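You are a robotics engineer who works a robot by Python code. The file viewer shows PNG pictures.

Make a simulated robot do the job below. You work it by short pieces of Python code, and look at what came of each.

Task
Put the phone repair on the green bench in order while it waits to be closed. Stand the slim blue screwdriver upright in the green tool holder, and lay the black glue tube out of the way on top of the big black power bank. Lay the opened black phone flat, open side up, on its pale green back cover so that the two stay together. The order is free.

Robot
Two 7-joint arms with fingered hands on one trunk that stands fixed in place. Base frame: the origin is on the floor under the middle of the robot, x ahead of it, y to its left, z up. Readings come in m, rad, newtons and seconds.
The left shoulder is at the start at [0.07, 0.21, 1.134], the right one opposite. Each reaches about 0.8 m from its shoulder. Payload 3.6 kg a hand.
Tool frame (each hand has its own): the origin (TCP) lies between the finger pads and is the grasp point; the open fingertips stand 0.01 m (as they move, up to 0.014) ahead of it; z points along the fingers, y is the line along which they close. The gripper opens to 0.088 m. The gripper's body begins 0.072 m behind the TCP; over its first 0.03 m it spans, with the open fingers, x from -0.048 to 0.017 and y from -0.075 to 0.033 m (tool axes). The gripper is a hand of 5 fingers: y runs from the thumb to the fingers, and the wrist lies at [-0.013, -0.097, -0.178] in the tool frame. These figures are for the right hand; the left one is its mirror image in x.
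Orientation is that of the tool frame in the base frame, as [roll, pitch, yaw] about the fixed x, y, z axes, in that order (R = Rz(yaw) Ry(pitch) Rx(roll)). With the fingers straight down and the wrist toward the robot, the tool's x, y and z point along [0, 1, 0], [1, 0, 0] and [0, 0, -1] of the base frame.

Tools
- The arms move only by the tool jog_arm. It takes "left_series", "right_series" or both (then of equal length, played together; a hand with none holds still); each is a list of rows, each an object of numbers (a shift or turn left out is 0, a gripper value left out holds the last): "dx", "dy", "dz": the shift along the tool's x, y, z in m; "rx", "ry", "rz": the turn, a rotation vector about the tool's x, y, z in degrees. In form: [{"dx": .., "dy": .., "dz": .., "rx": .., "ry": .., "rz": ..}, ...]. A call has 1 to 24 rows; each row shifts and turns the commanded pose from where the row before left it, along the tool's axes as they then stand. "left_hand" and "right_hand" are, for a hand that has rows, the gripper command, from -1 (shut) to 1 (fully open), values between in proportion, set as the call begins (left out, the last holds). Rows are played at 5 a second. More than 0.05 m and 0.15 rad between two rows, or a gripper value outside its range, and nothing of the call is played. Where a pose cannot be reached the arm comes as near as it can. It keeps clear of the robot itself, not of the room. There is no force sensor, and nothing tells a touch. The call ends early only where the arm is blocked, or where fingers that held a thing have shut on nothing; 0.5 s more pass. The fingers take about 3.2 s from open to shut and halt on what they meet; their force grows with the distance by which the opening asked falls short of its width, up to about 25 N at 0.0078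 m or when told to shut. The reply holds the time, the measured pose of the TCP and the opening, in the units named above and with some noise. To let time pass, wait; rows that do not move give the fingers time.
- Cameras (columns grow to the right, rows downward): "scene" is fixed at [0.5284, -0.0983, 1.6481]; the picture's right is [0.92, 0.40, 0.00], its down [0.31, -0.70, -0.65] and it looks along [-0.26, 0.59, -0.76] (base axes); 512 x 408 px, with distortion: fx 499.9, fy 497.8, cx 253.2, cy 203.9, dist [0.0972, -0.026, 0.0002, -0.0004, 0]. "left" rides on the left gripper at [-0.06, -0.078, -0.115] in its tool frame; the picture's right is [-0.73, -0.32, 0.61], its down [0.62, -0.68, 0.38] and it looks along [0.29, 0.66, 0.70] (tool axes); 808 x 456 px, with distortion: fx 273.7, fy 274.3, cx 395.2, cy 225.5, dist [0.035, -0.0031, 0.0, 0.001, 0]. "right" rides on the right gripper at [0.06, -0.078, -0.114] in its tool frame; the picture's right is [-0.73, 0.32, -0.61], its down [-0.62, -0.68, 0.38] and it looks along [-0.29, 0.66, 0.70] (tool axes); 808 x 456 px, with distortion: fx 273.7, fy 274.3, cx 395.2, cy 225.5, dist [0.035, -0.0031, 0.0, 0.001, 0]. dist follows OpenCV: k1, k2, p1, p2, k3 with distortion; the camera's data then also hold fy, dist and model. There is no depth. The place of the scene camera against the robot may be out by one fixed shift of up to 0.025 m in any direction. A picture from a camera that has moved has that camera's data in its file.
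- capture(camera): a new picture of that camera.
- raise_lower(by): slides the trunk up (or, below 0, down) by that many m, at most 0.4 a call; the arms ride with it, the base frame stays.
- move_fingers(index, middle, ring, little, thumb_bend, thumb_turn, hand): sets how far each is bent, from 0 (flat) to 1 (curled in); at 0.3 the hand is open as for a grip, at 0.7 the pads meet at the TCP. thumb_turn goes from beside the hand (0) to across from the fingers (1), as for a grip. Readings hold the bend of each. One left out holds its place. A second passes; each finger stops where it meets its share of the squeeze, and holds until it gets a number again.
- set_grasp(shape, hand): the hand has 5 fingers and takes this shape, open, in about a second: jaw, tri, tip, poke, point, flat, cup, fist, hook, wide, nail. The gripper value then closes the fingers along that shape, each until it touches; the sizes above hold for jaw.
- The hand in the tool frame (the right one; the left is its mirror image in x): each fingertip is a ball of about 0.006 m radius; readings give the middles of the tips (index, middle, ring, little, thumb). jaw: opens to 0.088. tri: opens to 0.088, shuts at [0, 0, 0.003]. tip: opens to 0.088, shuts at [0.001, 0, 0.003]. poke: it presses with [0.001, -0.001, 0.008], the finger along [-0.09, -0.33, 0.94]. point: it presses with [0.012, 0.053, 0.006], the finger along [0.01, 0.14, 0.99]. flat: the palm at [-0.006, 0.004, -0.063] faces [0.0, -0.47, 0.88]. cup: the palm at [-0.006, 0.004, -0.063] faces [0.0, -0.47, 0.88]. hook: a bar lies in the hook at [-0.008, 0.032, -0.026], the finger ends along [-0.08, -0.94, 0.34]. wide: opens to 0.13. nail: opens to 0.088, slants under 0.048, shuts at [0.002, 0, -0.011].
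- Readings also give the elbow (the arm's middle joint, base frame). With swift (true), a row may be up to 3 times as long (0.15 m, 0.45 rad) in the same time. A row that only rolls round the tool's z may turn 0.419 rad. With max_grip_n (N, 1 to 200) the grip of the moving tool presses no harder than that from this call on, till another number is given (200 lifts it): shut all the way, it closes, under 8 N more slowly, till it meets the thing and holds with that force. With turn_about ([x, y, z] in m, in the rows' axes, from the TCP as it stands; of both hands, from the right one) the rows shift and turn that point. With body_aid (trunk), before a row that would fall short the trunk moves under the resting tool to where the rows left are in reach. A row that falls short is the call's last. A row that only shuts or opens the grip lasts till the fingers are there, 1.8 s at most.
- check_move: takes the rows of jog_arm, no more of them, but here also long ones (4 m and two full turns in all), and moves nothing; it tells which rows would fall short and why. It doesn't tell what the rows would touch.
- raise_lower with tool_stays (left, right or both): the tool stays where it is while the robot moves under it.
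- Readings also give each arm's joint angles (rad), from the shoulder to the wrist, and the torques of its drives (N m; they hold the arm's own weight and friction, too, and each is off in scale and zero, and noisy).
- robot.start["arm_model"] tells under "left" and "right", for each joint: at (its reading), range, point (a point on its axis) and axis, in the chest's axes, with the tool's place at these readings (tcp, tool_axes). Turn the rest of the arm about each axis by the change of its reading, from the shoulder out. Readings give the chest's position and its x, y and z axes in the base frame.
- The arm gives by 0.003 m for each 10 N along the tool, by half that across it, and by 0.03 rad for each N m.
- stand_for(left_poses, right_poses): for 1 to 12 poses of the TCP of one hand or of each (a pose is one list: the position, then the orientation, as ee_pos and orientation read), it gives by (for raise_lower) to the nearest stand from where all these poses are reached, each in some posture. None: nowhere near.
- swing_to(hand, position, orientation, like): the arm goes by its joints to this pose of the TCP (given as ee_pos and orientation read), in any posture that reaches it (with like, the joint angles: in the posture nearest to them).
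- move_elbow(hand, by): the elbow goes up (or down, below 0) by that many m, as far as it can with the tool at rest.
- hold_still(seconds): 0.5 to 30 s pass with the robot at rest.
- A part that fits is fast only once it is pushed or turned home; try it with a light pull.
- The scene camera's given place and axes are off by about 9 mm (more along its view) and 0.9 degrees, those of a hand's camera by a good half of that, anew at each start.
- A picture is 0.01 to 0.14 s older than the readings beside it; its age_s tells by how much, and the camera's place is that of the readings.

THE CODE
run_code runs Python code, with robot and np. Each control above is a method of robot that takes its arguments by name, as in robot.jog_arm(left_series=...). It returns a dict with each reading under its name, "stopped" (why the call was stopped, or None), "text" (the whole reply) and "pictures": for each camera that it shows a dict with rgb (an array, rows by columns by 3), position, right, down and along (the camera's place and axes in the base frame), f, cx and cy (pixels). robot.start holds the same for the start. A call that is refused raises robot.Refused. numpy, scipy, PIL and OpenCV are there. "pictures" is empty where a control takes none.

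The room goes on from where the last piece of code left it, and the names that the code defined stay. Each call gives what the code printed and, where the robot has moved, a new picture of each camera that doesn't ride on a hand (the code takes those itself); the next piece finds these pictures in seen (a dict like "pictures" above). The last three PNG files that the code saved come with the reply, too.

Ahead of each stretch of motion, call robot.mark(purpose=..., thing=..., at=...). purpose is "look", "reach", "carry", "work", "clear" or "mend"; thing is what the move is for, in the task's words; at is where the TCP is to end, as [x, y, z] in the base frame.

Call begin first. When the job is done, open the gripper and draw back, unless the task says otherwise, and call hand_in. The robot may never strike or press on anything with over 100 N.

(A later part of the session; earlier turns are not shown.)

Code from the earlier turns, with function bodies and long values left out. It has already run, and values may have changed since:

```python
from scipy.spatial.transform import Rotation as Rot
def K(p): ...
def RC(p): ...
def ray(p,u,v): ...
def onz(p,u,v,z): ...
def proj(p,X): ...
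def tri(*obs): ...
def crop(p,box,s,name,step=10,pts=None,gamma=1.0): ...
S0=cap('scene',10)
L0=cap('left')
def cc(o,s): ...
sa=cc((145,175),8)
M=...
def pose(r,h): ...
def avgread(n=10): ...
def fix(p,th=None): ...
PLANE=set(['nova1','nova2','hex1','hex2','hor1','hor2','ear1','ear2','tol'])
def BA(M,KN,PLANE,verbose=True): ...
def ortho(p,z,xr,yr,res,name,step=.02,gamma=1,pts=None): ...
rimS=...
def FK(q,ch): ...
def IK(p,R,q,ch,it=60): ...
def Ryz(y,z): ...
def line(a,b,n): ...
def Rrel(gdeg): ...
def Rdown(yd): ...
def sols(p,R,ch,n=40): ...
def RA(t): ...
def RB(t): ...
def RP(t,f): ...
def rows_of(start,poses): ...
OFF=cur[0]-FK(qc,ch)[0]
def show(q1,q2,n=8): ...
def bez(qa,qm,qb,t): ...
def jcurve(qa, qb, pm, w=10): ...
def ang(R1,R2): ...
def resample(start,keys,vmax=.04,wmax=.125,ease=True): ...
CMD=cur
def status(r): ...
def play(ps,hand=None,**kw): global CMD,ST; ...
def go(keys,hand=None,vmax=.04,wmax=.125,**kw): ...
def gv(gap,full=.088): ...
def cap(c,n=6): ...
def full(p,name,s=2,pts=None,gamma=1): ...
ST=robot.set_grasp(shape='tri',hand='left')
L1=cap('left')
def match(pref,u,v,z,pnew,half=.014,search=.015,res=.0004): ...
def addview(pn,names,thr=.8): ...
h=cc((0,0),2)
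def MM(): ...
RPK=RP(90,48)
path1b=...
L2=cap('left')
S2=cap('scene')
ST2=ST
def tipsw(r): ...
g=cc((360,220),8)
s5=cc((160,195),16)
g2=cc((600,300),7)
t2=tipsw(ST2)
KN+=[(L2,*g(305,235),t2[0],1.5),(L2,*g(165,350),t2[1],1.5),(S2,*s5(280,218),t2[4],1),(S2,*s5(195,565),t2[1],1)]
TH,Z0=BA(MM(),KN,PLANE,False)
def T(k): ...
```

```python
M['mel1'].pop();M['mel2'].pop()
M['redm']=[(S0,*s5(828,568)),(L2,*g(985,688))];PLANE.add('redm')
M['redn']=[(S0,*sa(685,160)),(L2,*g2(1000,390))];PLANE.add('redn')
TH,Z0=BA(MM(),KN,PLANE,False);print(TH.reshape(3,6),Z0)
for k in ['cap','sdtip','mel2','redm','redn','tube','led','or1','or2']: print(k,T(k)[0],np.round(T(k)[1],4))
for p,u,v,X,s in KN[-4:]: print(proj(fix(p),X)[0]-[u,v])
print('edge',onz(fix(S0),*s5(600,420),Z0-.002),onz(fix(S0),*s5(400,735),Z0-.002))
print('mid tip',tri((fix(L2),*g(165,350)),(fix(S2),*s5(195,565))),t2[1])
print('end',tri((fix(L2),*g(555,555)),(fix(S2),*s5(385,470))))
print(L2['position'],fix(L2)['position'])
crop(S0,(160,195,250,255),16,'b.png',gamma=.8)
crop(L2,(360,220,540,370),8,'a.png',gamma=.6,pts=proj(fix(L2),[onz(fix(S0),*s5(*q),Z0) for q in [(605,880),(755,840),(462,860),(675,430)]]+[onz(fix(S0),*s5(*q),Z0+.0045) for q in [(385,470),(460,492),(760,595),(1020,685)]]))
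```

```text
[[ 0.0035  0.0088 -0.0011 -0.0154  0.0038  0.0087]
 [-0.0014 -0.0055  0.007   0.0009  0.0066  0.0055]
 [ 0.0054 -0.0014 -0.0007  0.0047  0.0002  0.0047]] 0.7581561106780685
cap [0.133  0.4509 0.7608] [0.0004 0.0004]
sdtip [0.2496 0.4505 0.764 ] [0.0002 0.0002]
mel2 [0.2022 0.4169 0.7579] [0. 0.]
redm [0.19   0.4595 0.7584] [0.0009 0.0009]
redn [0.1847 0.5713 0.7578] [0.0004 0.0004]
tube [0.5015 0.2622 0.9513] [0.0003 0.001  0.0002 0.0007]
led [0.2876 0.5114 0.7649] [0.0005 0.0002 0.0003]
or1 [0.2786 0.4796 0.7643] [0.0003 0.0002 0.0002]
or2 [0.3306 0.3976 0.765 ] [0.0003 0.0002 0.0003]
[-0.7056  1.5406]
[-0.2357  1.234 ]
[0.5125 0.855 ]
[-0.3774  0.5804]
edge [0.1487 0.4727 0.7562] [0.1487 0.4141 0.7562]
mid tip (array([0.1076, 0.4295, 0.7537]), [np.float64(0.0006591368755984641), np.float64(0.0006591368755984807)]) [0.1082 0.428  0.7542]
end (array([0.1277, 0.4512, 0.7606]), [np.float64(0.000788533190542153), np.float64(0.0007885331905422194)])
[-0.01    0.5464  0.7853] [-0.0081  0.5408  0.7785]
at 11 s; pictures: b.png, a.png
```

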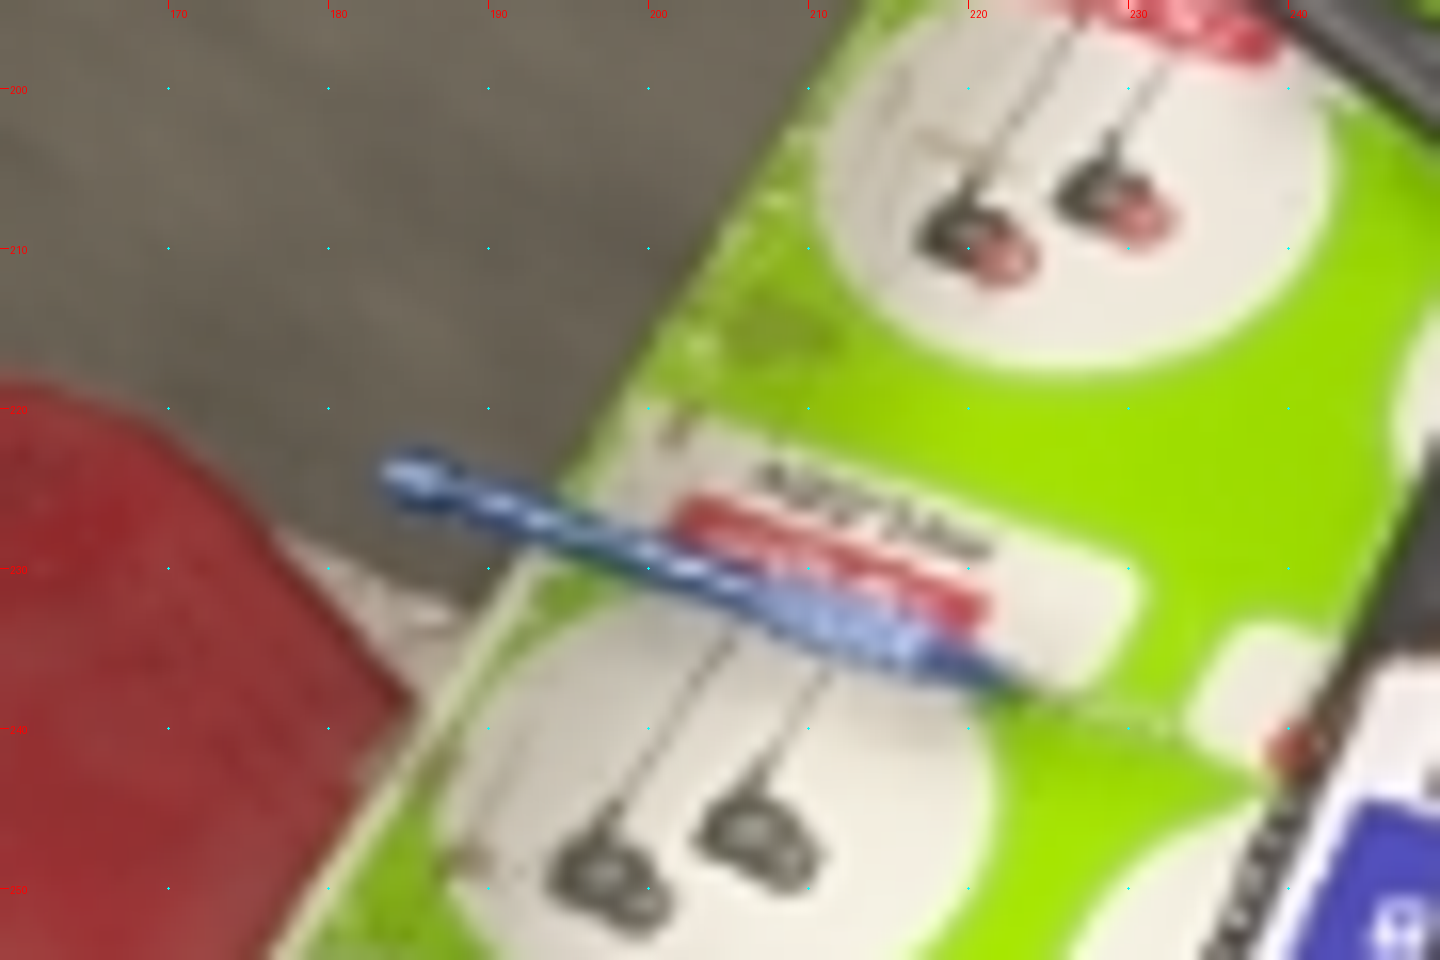

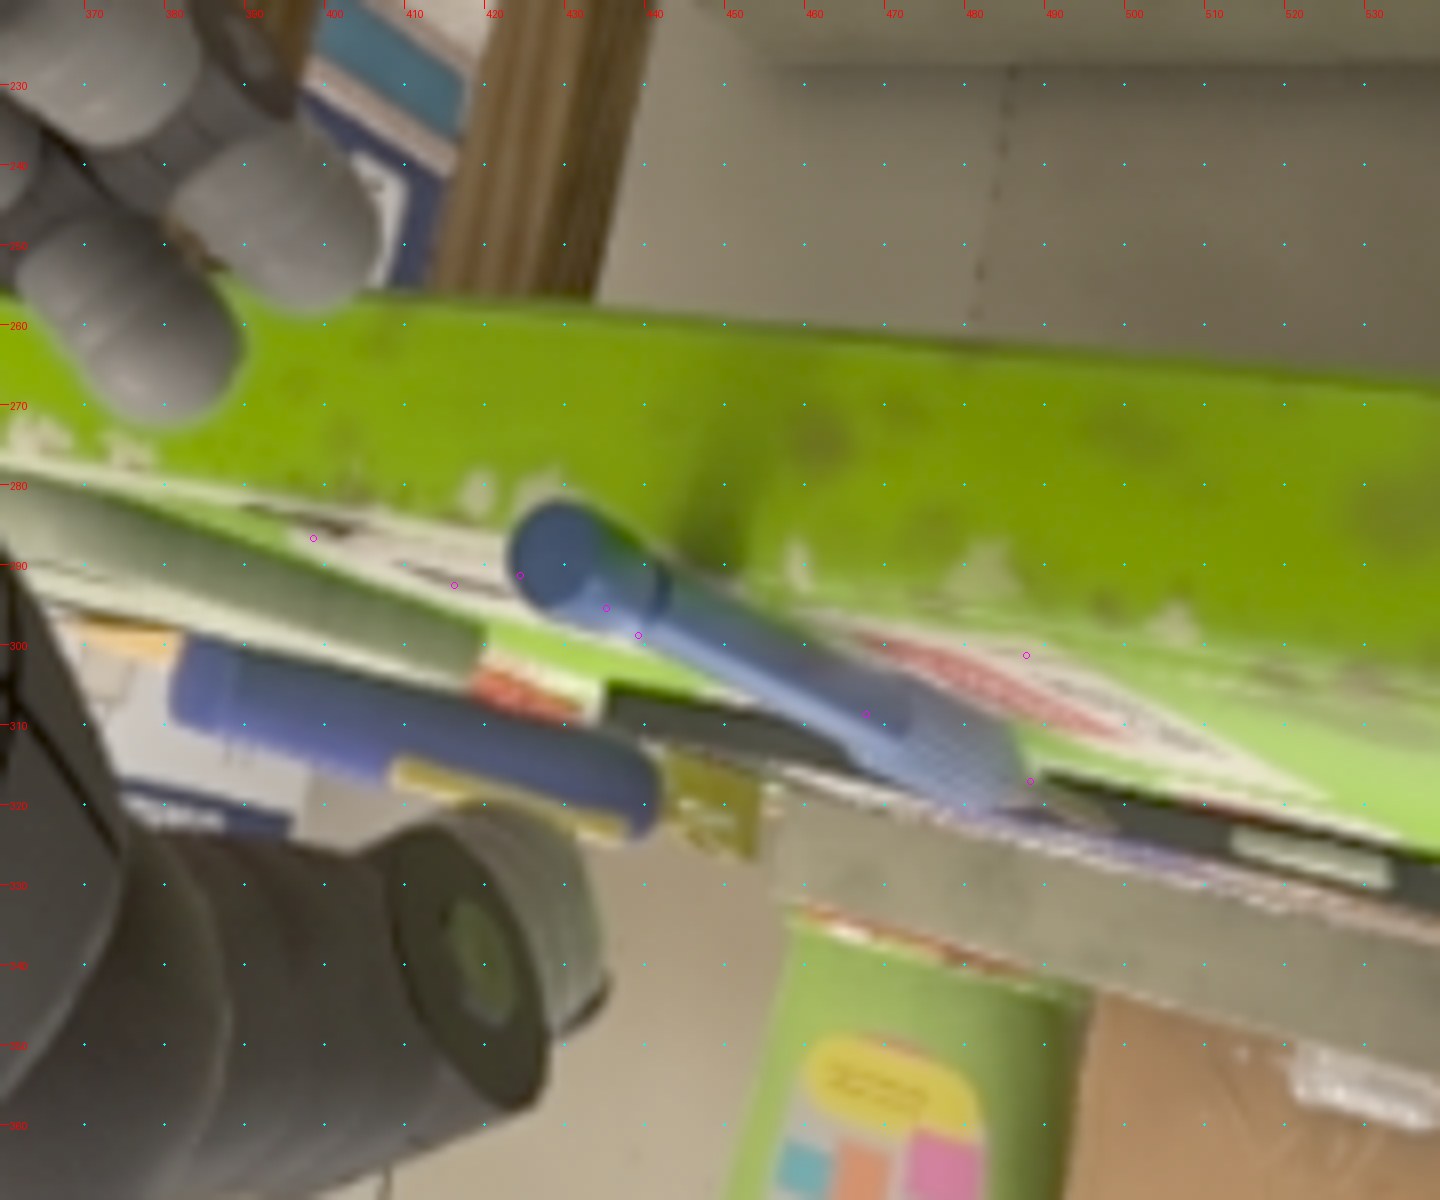

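```python
robot.mark(purpose='reach',thing='slim blue screwdriver',at=[0.138,0.451,0.761])
play([(np.array([.115,.4502,.763]),RPK),(np.array([.130,.4507,.7608]),RPK),(np.array([.138,.4507,.7604]),RPK)],hand=gv(.022))
L3=cap('left');S3=cap('scene')
crop(L3,(340,220,540,380),7,'a.png',gamma=.6,pts=proj(fix(L3),tipsw(ST)))
crop(S3,(160,195,250,255),16,'b.png',gamma=.8,pts=proj(fix(S3),tipsw(ST)))
```

```text
t 12.5 stopped None pos [0.1357 0.4508 0.7613] err [-0.0023  0.0001  0.0009] rot 0.0041 gap 0.0228 
 q [-0.382, 1.14, -1.37, 1.152, 1.054, 1.283, -2.393] tq [-3.81, 13.31, 0.01, -0.09, 0.0, 0.84, -0.1] 
 tips [[-0.0066, 0.0127, 0.0021], [0.0075, 0.013, 0.0024], [0.0213, -0.0058, -0.0488], [0.0309, -0.0075, -0.0526], [-0.0004, -0.0116, 0.0007]] [0.66, 0.65, 0.96, 0.97, 0.6, 1.0] chest [0.0012, 0.0014, 1.2755]
at 12 s; pictures: scene, a.png, b.png
```

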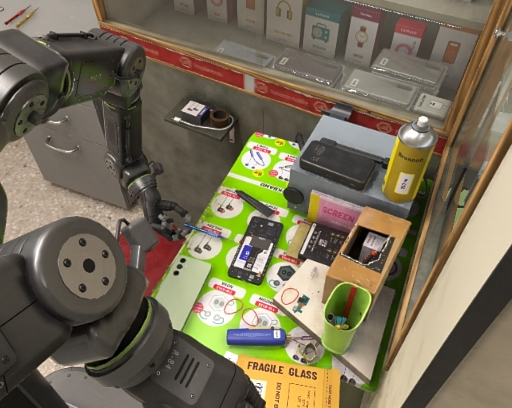

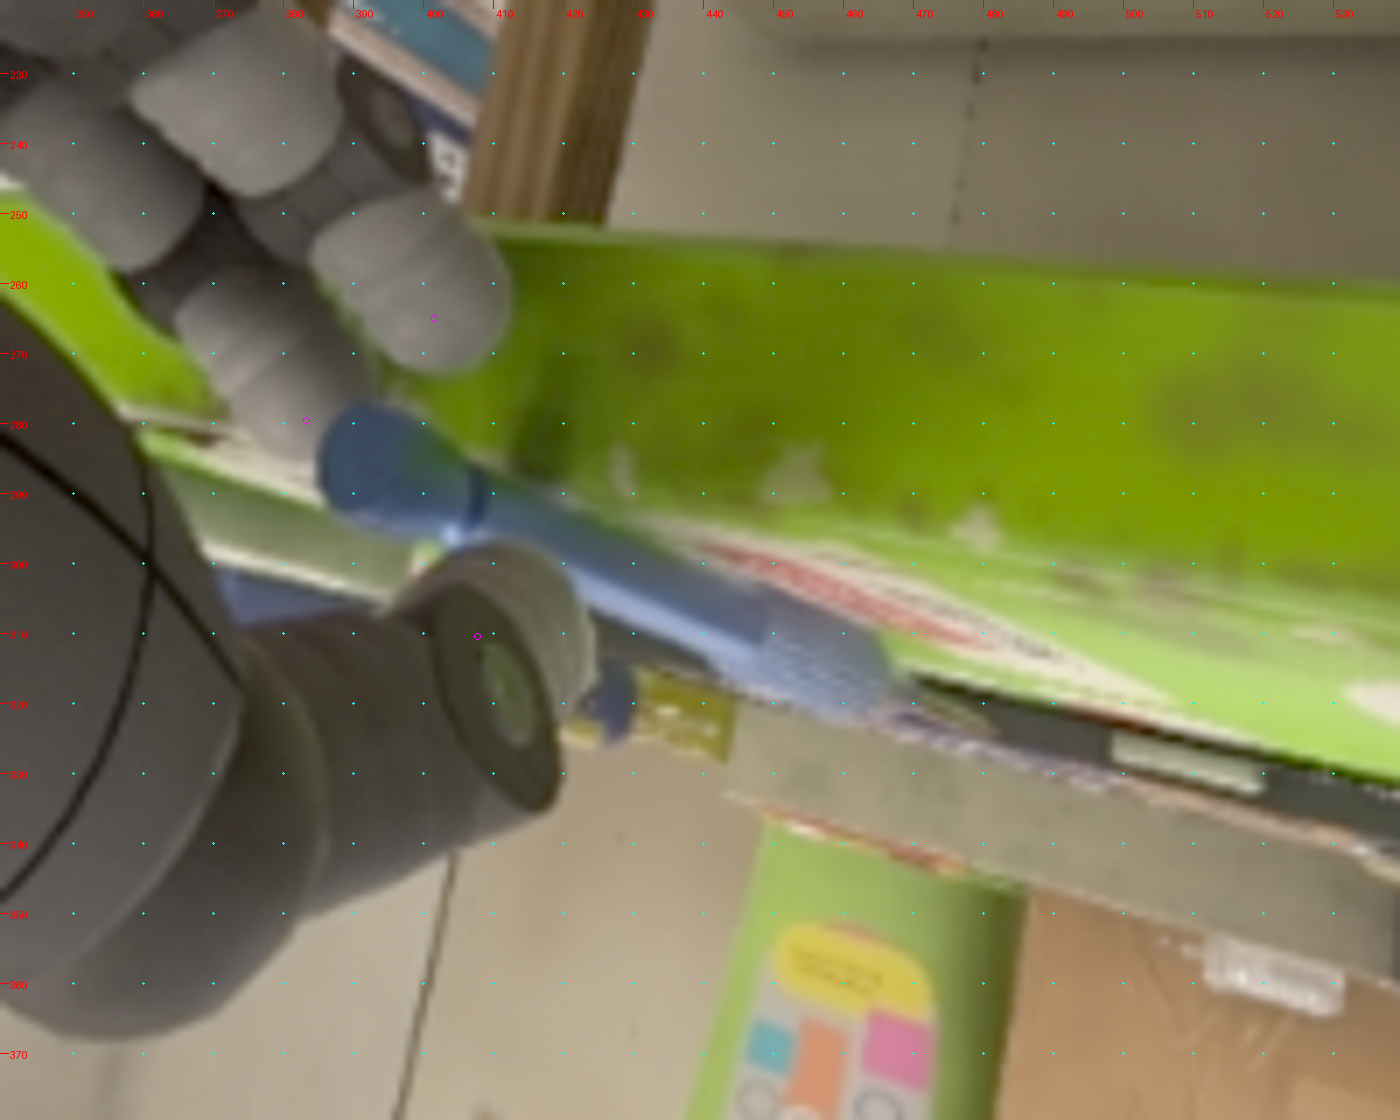

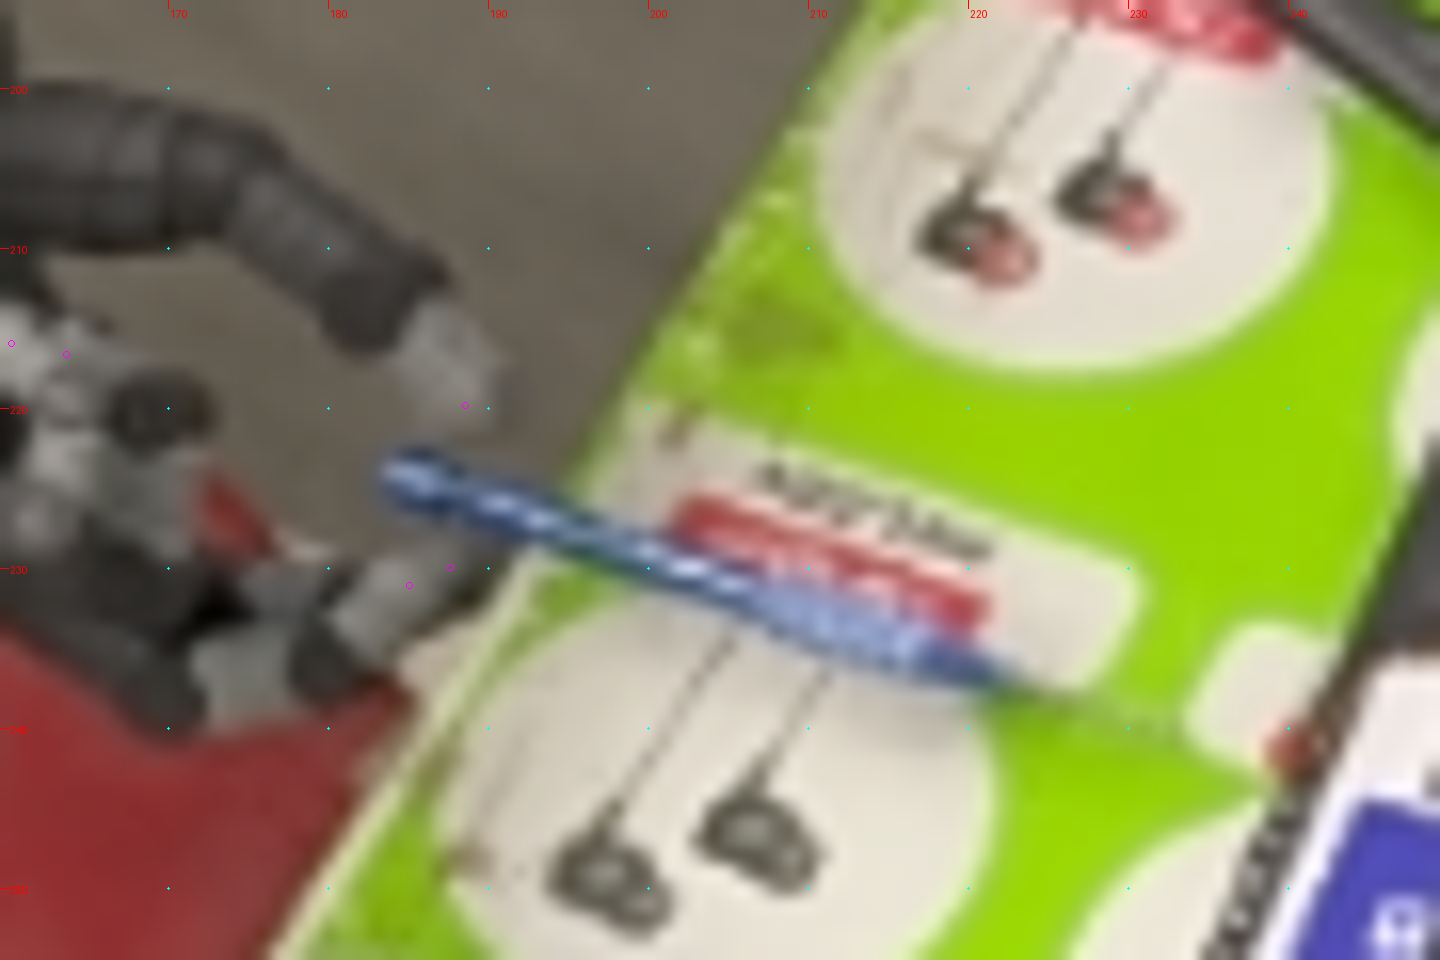

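```python
pg=np.array([.1405,.4507,.7604])
play([(pg,RPK)]*5,hand=-1,max_grip_n=12)
L3=cap('left');S3=cap('scene')
crop(L3,(340,220,540,380),7,'a.png',gamma=.6,pts=proj(fix(L3),tipsw(ST)))
crop(S3,(160,195,250,255),16,'b.png',gamma=.8,pts=proj(fix(S3),tipsw(ST)))
```

```text
t 14.1 stopped None pos [0.1391 0.4503 0.7626] err [-0.0014 -0.0004  0.0022] rot 0.0024 gap 0.0029 
 q [-0.379, 1.14, -1.368, 1.152, 1.054, 1.279, -2.391] tq [-4.06, 12.84, -0.47, -0.03, -0.11, 0.44, -0.03] 
 tips [[-0.0066, 0.0022, 0.0024], [0.008, 0.0043, 0.0021], [0.0198, -0.0064, -0.0494], [0.0295, -0.0068, -0.0544], [-0.0013, -0.0058, 0.0009]] [0.71, 0.71, 0.97, 0.98, 0.68, 1.0] chest [0.0011, 0.0013, 1.2756]
at 14 s; pictures: scene, a.png, b.png
```

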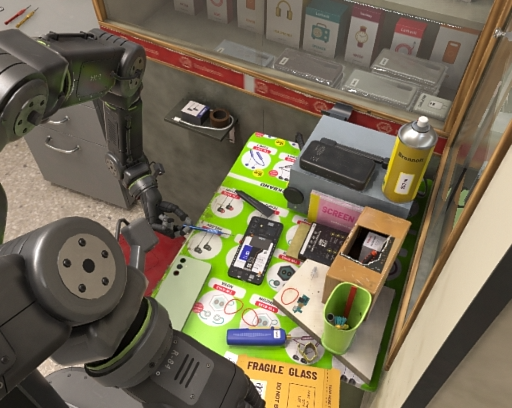

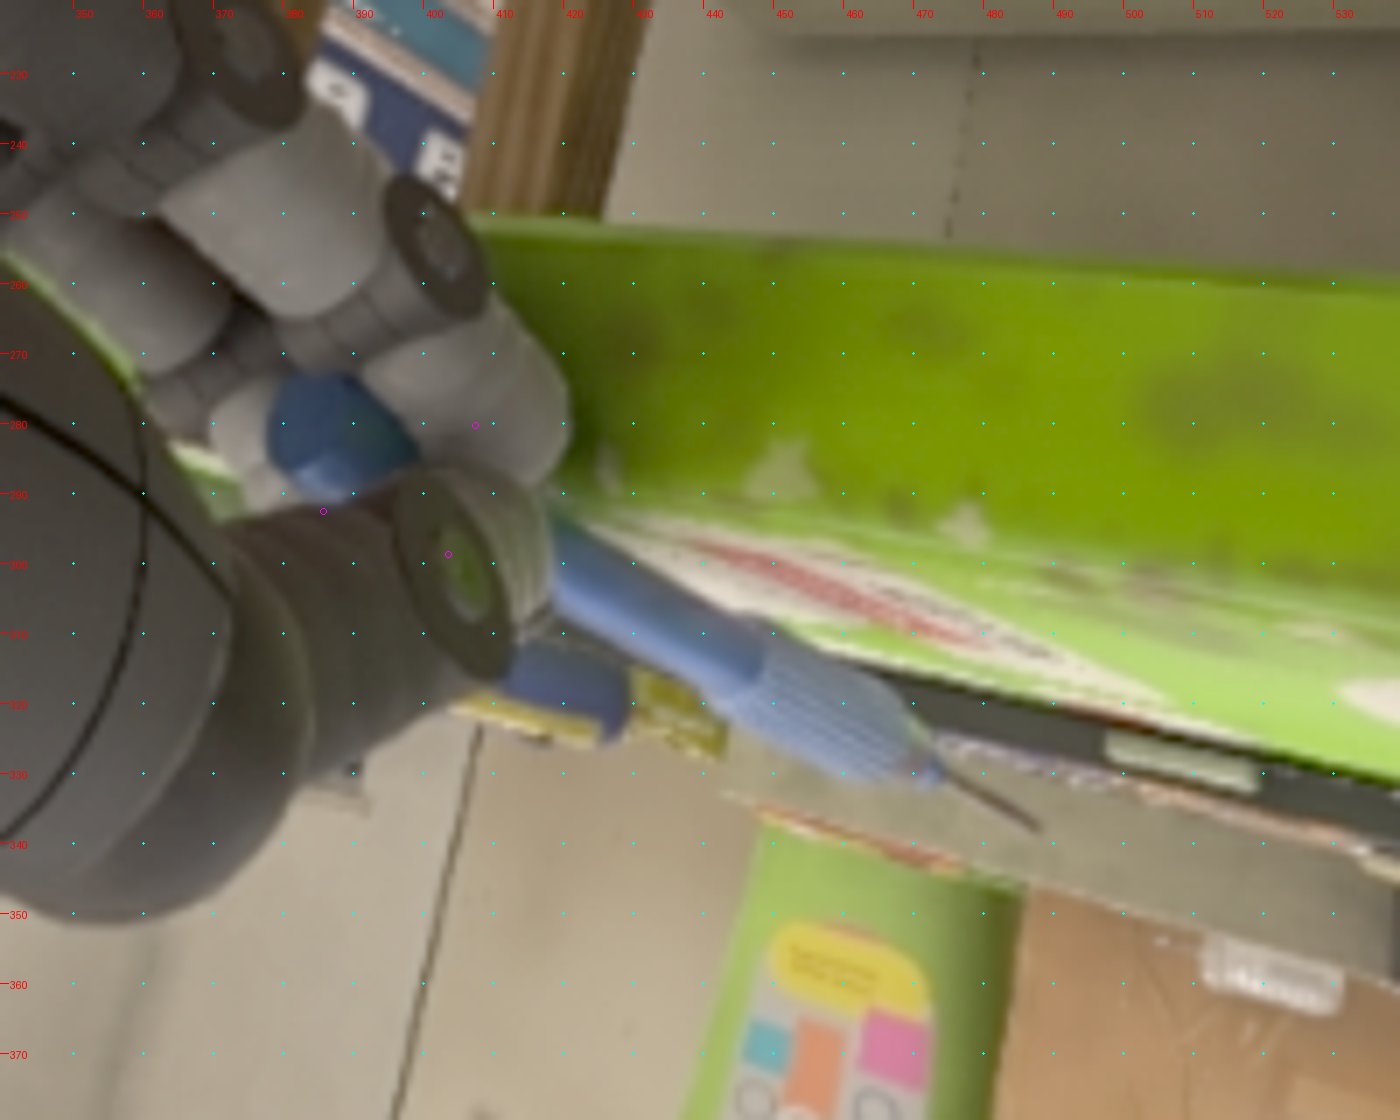

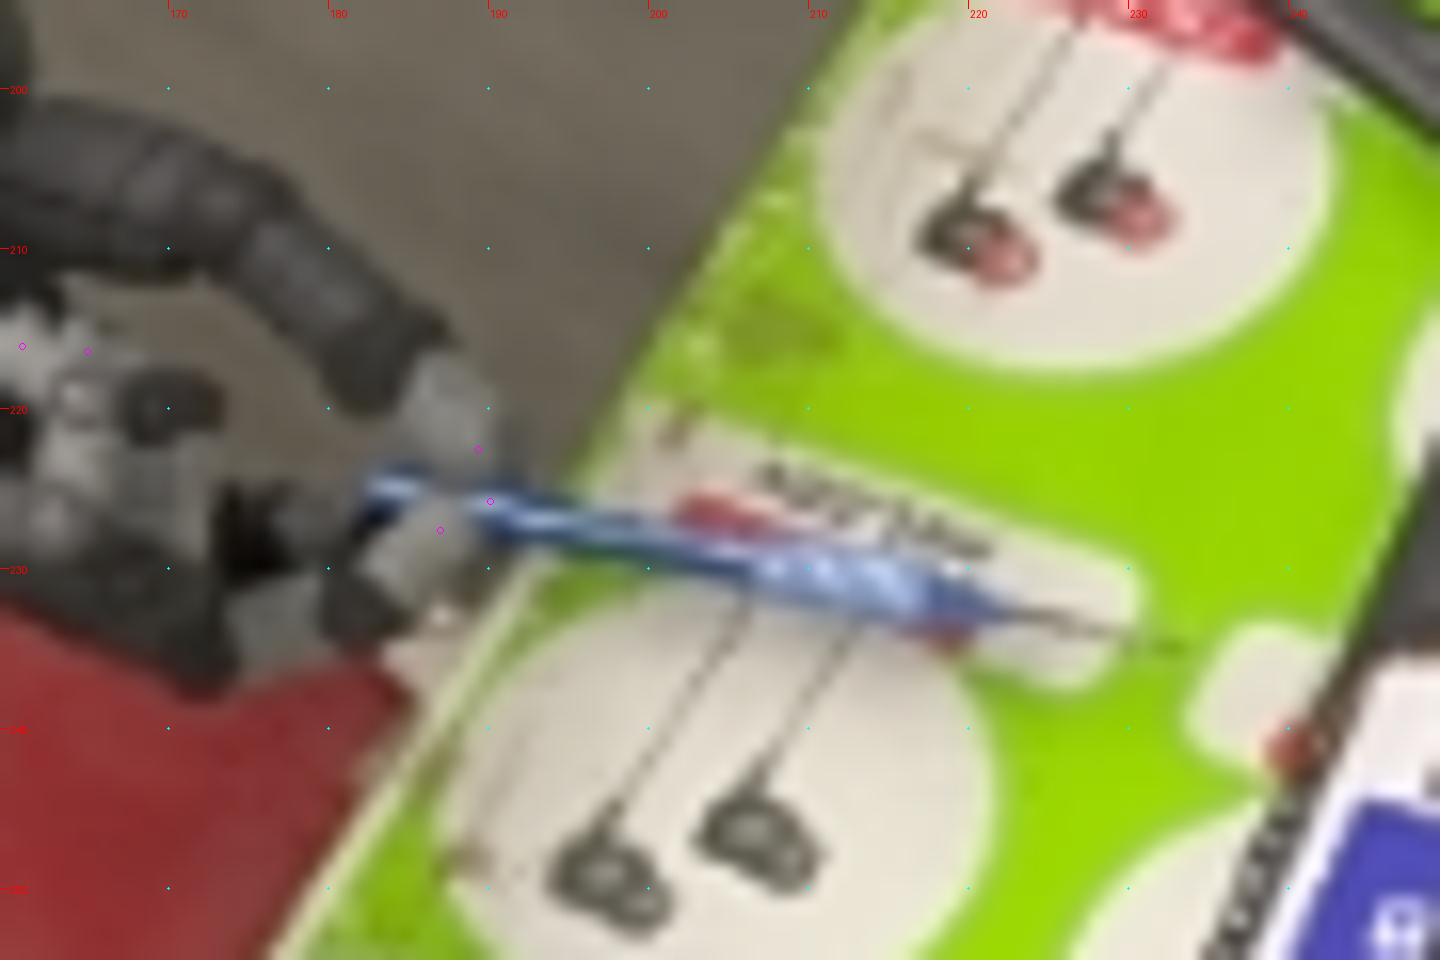

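```python
g3=cc((340,220),7)
X,e=tri((fix(L3),*g3(1042,832)),(fix(S3),*s5(1195,652)));p,R=pose(ST,'left');tipT=R.T@(X-p);print(X,e,tipT)
X,e=tri((fix(L3),*g3(315,425)),(fix(S3),*s5(360,488)));endT=R.T@(X-p);print(X,e,endT)
ch=np.array(ST['chest position'])+OFF;qc=np.array(ST['left_joint angles'])
RH=Rdown(-20)
ql,e=IK(np.array([.150,.45,.81]),RP(86,46),qc,ch);print(ql,e)
qh,e=IK(np.array([.505,.335,1.04]),RH,[1.0,1.3,-1.1,1.9,1.3,-.9,.15],ch);print(qh,e)
qm2=jcurve(ql,qh,[.34,.42,.99])
path2=[(np.array([.139,.4507,.785]),RP(89,48))]+[FK(bez(ql,qm2,qh,t),ch)[:2] for t in np.linspace(0,1,10)]
for p,R in path2: print(np.round(p,3),'tip',np.round(p+R@tipT,3))
ps=resample(CMD,path2,.036,.135);print(len(ps))
print(robot.check_move(left_series=rows_of(CMD,path2+[([.51,.335,.9],RH)]))['text'])
```

```text
[0.2477 0.4581 0.7736] [np.float64(0.0005812520271092754), np.float64(0.0005812520271090928)] [ 0.0015 -0.0136  0.1085]
[0.1267 0.4486 0.7599] [np.float64(0.0022308036074528714), np.float64(0.002230803607452798)] [-0.0006  0.0032 -0.0124]
[-0.4303  1.3417 -1.3542  1.4586  1.1489  1.2309 -2.4396] 1.8130867208428253e-07
[ 0.9888  1.3572 -1.0941  1.9219  1.2838 -0.8918  0.2452] 2.70825560671309e-06
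[0.139 0.451 0.785] tip [0.248 0.46  0.795]
[0.15 0.45 0.81] tip [0.258 0.464 0.816]
[0.239 0.459 0.863] tip [0.346 0.48  0.852]
[0.292 0.45  0.914] tip [0.394 0.479 0.885]
[0.32  0.437 0.954] tip [0.411 0.474 0.907]
[0.334 0.425 0.981] tip [0.411 0.469 0.917]
[0.347 0.416 0.997] tip [0.406 0.465 0.919]
[0.367 0.409 1.007] tip [0.406 0.458 0.917]
[0.399 0.4   1.014] tip [0.419 0.442 0.915]
[0.446 0.379 1.024] tip [0.449 0.407 0.918]
[0.505 0.335 1.04 ] tip [0.493 0.341 0.931]
22
every row is in reach
left fingertips at the last pose, as now bent (base frame): [[0.507, 0.327, 0.9], [0.515, 0.34, 0.9], [0.509, 0.355, 0.951], [0.512, 0.365, 0.956], [0.502, 0.335, 0.901]]
at 14 s; pictures: scene
```

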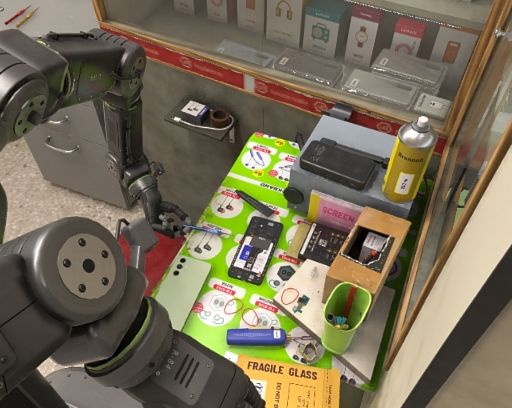

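```python
dT=np.array([.0015,-.0145,.1085]);dT/=np.linalg.norm(dT)
def align(R,d,target):
    v=R@d;t=np.array(target,float);t/=np.linalg.norm(t);w=np.cross(v,t);return Rot.from_rotvec(w/np.linalg.norm(w)*np.arcsin(np.linalg.norm(w))).as_matrix()@R
RH=align(Rdown(-20),dT,[0,0,-1])
qh,e=IK(np.array([.512,.335,1.035]),RH,qh,ch);print(qh,e)
qm2=jcurve(ql,qh,[.34,.415,1.0])
path2=[(np.array([.139,.4507,.785]),RP(89,48))]+[FK(bez(ql,qm2,qh,t),ch)[:2] for t in np.linspace(0,1,10)]
ps=resample(CMD,path2,.036,.13);print(len(ps))
tp=np.array([p+R@tipT for p,R in ps]);print(tp[-8:])
c=robot.check_move(left_series=rows_of(CMD,ps))['text'];print(c)
if c.startswith('every row') and tp[tp[:,0]>.43,2].min()>.912:
    robot.mark(purpose='carry',thing='slim blue screwdriver',at=[0.512,0.335,0.897])
    play(ps)
    L4=cap('left');S4=cap('scene');R4=cap('right');ST4=ST
    p,R=pose(ST,'left')
    full(L4,'a.png',pts=proj(fix(L4),[p+R@tipT]));crop(S4,(290,170,450,370),6,'b.png',pts=proj(fix(S4),[p+R@tipT]));crop(R4,(0,0,240,240),4,'c.png',20)
```

```text
[ 0.9242  1.4042 -1.1039  1.9395  1.2415 -0.6825  0.2675] 2.0985486747662564e-07
23
[[0.4201 0.4418 0.9243]
 [0.4277 0.4343 0.9219]
 [0.438  0.4241 0.9202]
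 [0.4515 0.4107 0.9191]
 [0.4669 0.3943 0.9191]
 [0.4837 0.3733 0.9206]
 [0.5026 0.3483 0.9236]
 [0.5128 0.3347 0.9256]]
every row is in reach
left fingertips at the last pose, as now bent (base frame): [[0.509, 0.327, 1.035], [0.517, 0.34, 1.035], [0.505, 0.357, 1.084], [0.507, 0.367, 1.089], [0.504, 0.335, 1.035]]
t 19.3 stopped None pos [0.5103 0.3338 1.0354] err [-0.0017 -0.0012  0.0004] rot 0.0034 gap 0.0 
 q [-0.628, 2.29, -0.045, 1.96, 2.405, 0.101, -0.354] tq [10.82, 8.36, 5.48, -2.43, -0.08, 0.65, 0.01] 
 tips [[-0.0084, 0.0021, 0.0041], [0.0082, -0.0008, 0.0021], [0.022, -0.0045, -0.0549], [0.0305, -0.0043, -0.0585], [0.0004, -0.0009, 0.0008]] [0.7, 0.72, 1.0, 1.0, 0.71, 1.0] chest [0.0029, 0.0023, 1.2732]
at 19 s; pictures: scene, a.png, b.png, c.png
```

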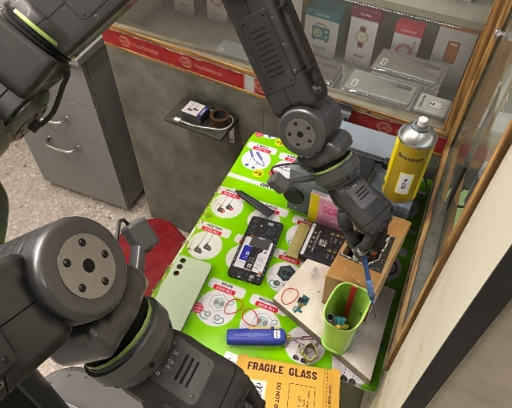

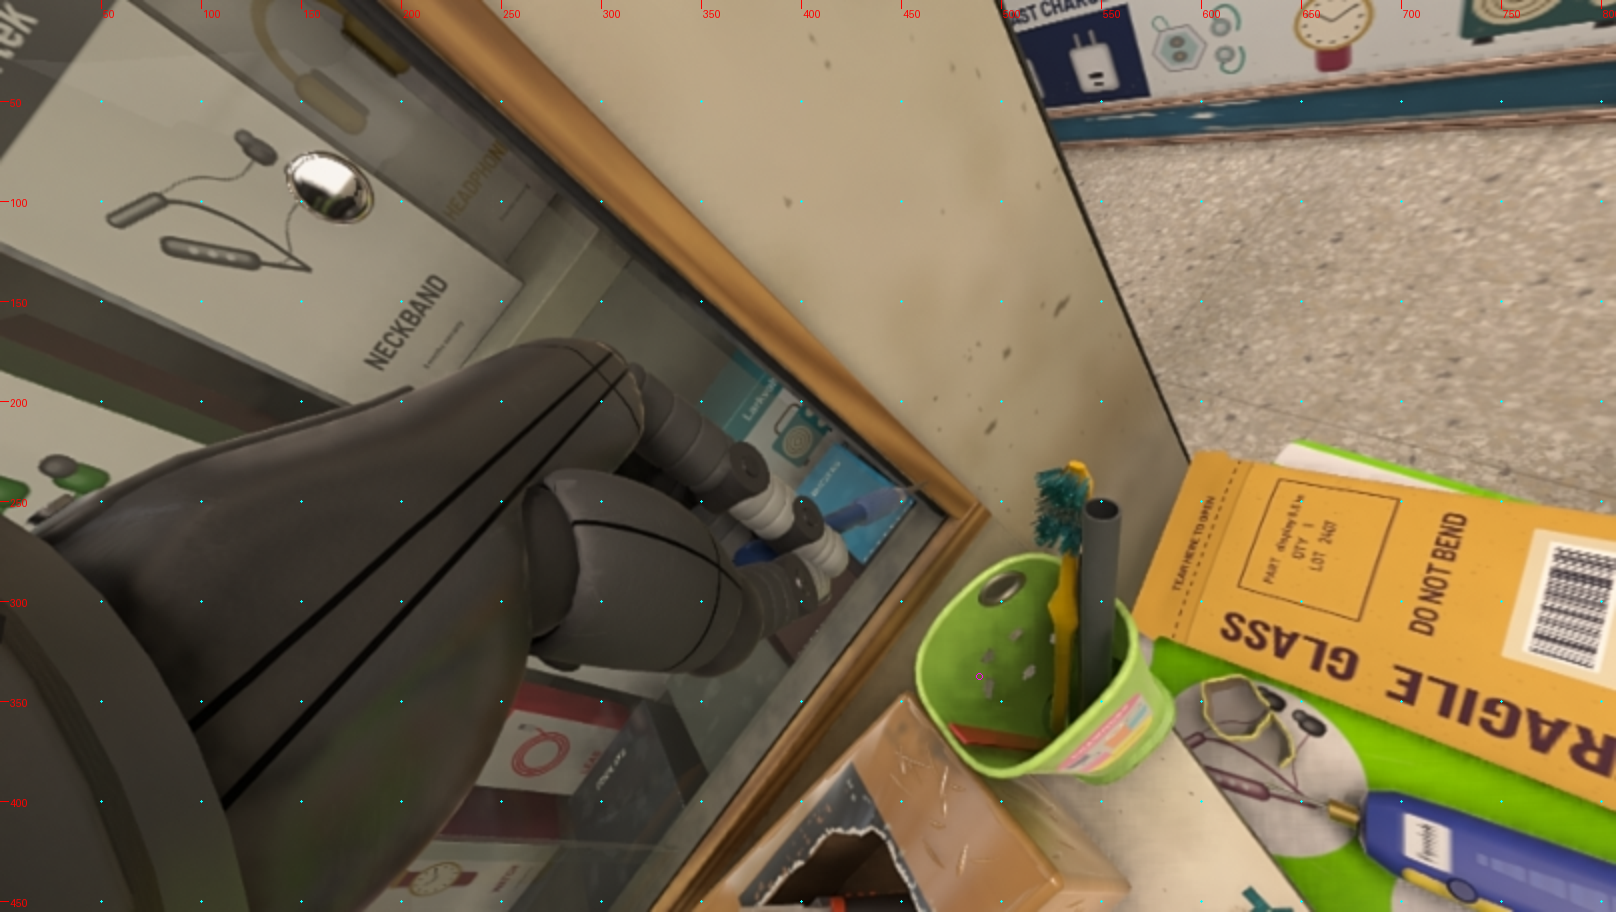

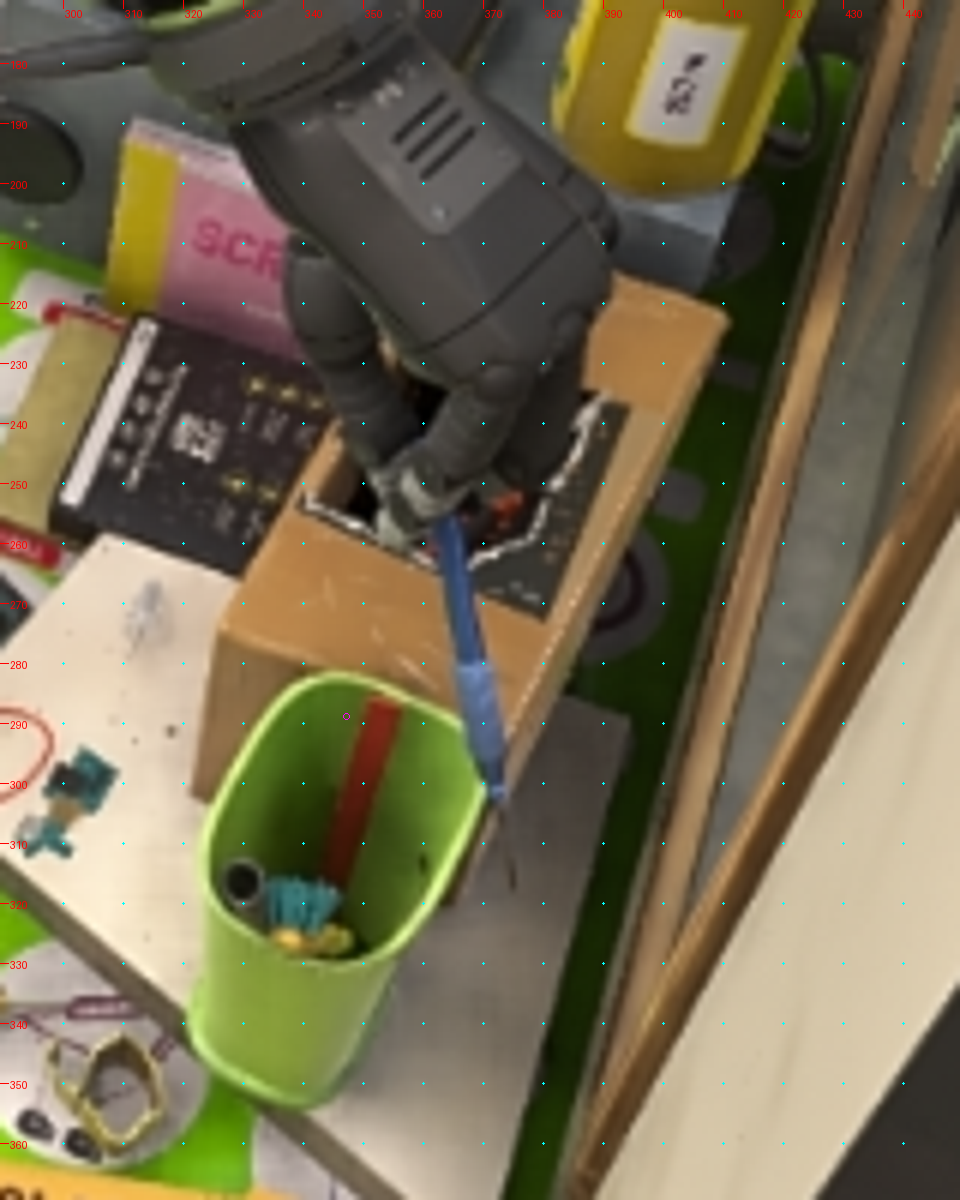

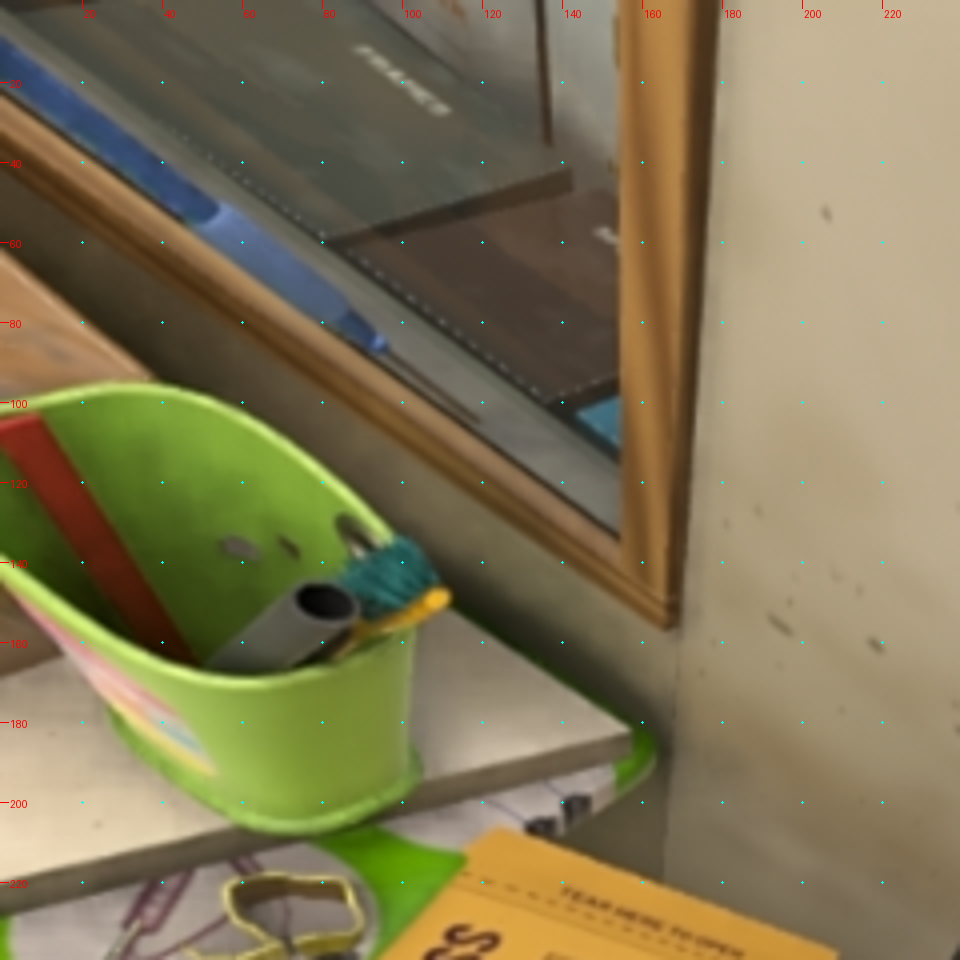

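```python
s6=cc((290,170),6);r6=cc((0,0),4)
p,R=pose(ST,'left')
Xt,e=tri((fix(L4),*h(925,484)),(fix(S4),*s6(514,888)),(fix(R4),*r6(482,423)));print(Xt,np.round(e,4),R.T@(Xt-p))
Xc,e=tri((fix(L4),*h(904,493)),(fix(S4),*s6(497,800)),(fix(R4),*r6(386,349)));print(Xc,np.round(e,4),R.T@(Xc-p))
Xk,e=tri((fix(S4),*s6(472,662)),(fix(R4),*r6(213,217)));print(Xk,np.round(e,4),R.T@(Xk-p))
d=(Xt-Xk)/np.linalg.norm(Xt-Xk);print(d,R.T@d,'end',R.T@(Xt-.122*d-p))
M['tube'].append((L4,*h(1101,510)));print(T('tube'))
crop(L4,(330,200,490,330),9,'a.png',gamma=.6,pts=proj(fix(L4),list(tipsw(ST))+[Xt-.122*d]))
rim=np.array([onz(fix(S0),*q,.896) for q in rimS]);print(rim)
crop(L4,(440,220,620,410),7,'b.png',pts=proj(fix(L4),rim))
print('knob',tri((fix(L4),*h(328,187)),(fix(L0),*h(770,155)),(fix(S0),1495/3,97/3)))
print('frame',tri((fix(L4),*h(988,513)),(fix(R4),*r6(670,628))))
print(ST['left_elbow'])
```

```text
[0.5638 0.2855 0.9546] [0.0003 0.0005 0.0006] [-0.0262  0.0553  0.0893]
[0.553  0.2955 0.9751] [0.0006 0.0001 0.0005] [-0.0207  0.0446  0.0671]
[0.5374 0.3107 1.0059] [0.0006 0.0006] [-0.0121  0.0291  0.0339]
[ 0.4187 -0.4014 -0.8146] [-0.2246  0.4166  0.8809] end [ 0.0012  0.0045 -0.0182]
(array([0.5015, 0.2621, 0.9514]), [np.float64(0.00044659702207744525), np.float64(0.0008496068462834713), np.float64(0.00018914386139364266), np.float64(0.0008702475277831215), np.float64(0.000474312510062198)])
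[[0.5032 0.3634 0.896 ]
 [0.4934 0.3543 0.896 ]
 [0.4881 0.335  0.896 ]
 [0.4857 0.315  0.896 ]
 [0.4863 0.2955 0.896 ]
 [0.4951 0.2815 0.896 ]
 [0.5087 0.2759 0.896 ]
 [0.5247 0.2775 0.896 ]
 [0.5377 0.2848 0.896 ]
 [0.5452 0.2998 0.896 ]
 [0.5486 0.3226 0.896 ]
 [0.5503 0.3432 0.896 ]
 [0.5476 0.3565 0.896 ]
 [0.5344 0.3625 0.896 ]
 [0.5177 0.3652 0.896 ]]
knob (array([0.5702, 0.3597, 1.2321]), [np.float64(0.08474032076017059), np.float64(0.054595156364239034), np.float64(0.13469931380791741)])
frame (array([0.6061, 0.2668, 0.84  ]), [np.float64(0.00034393833102289146), np.float64(0.000343938331022896)])
[0.211, 0.4428, 1.4141]
at 19 s; pictures: a.png, b.png
```

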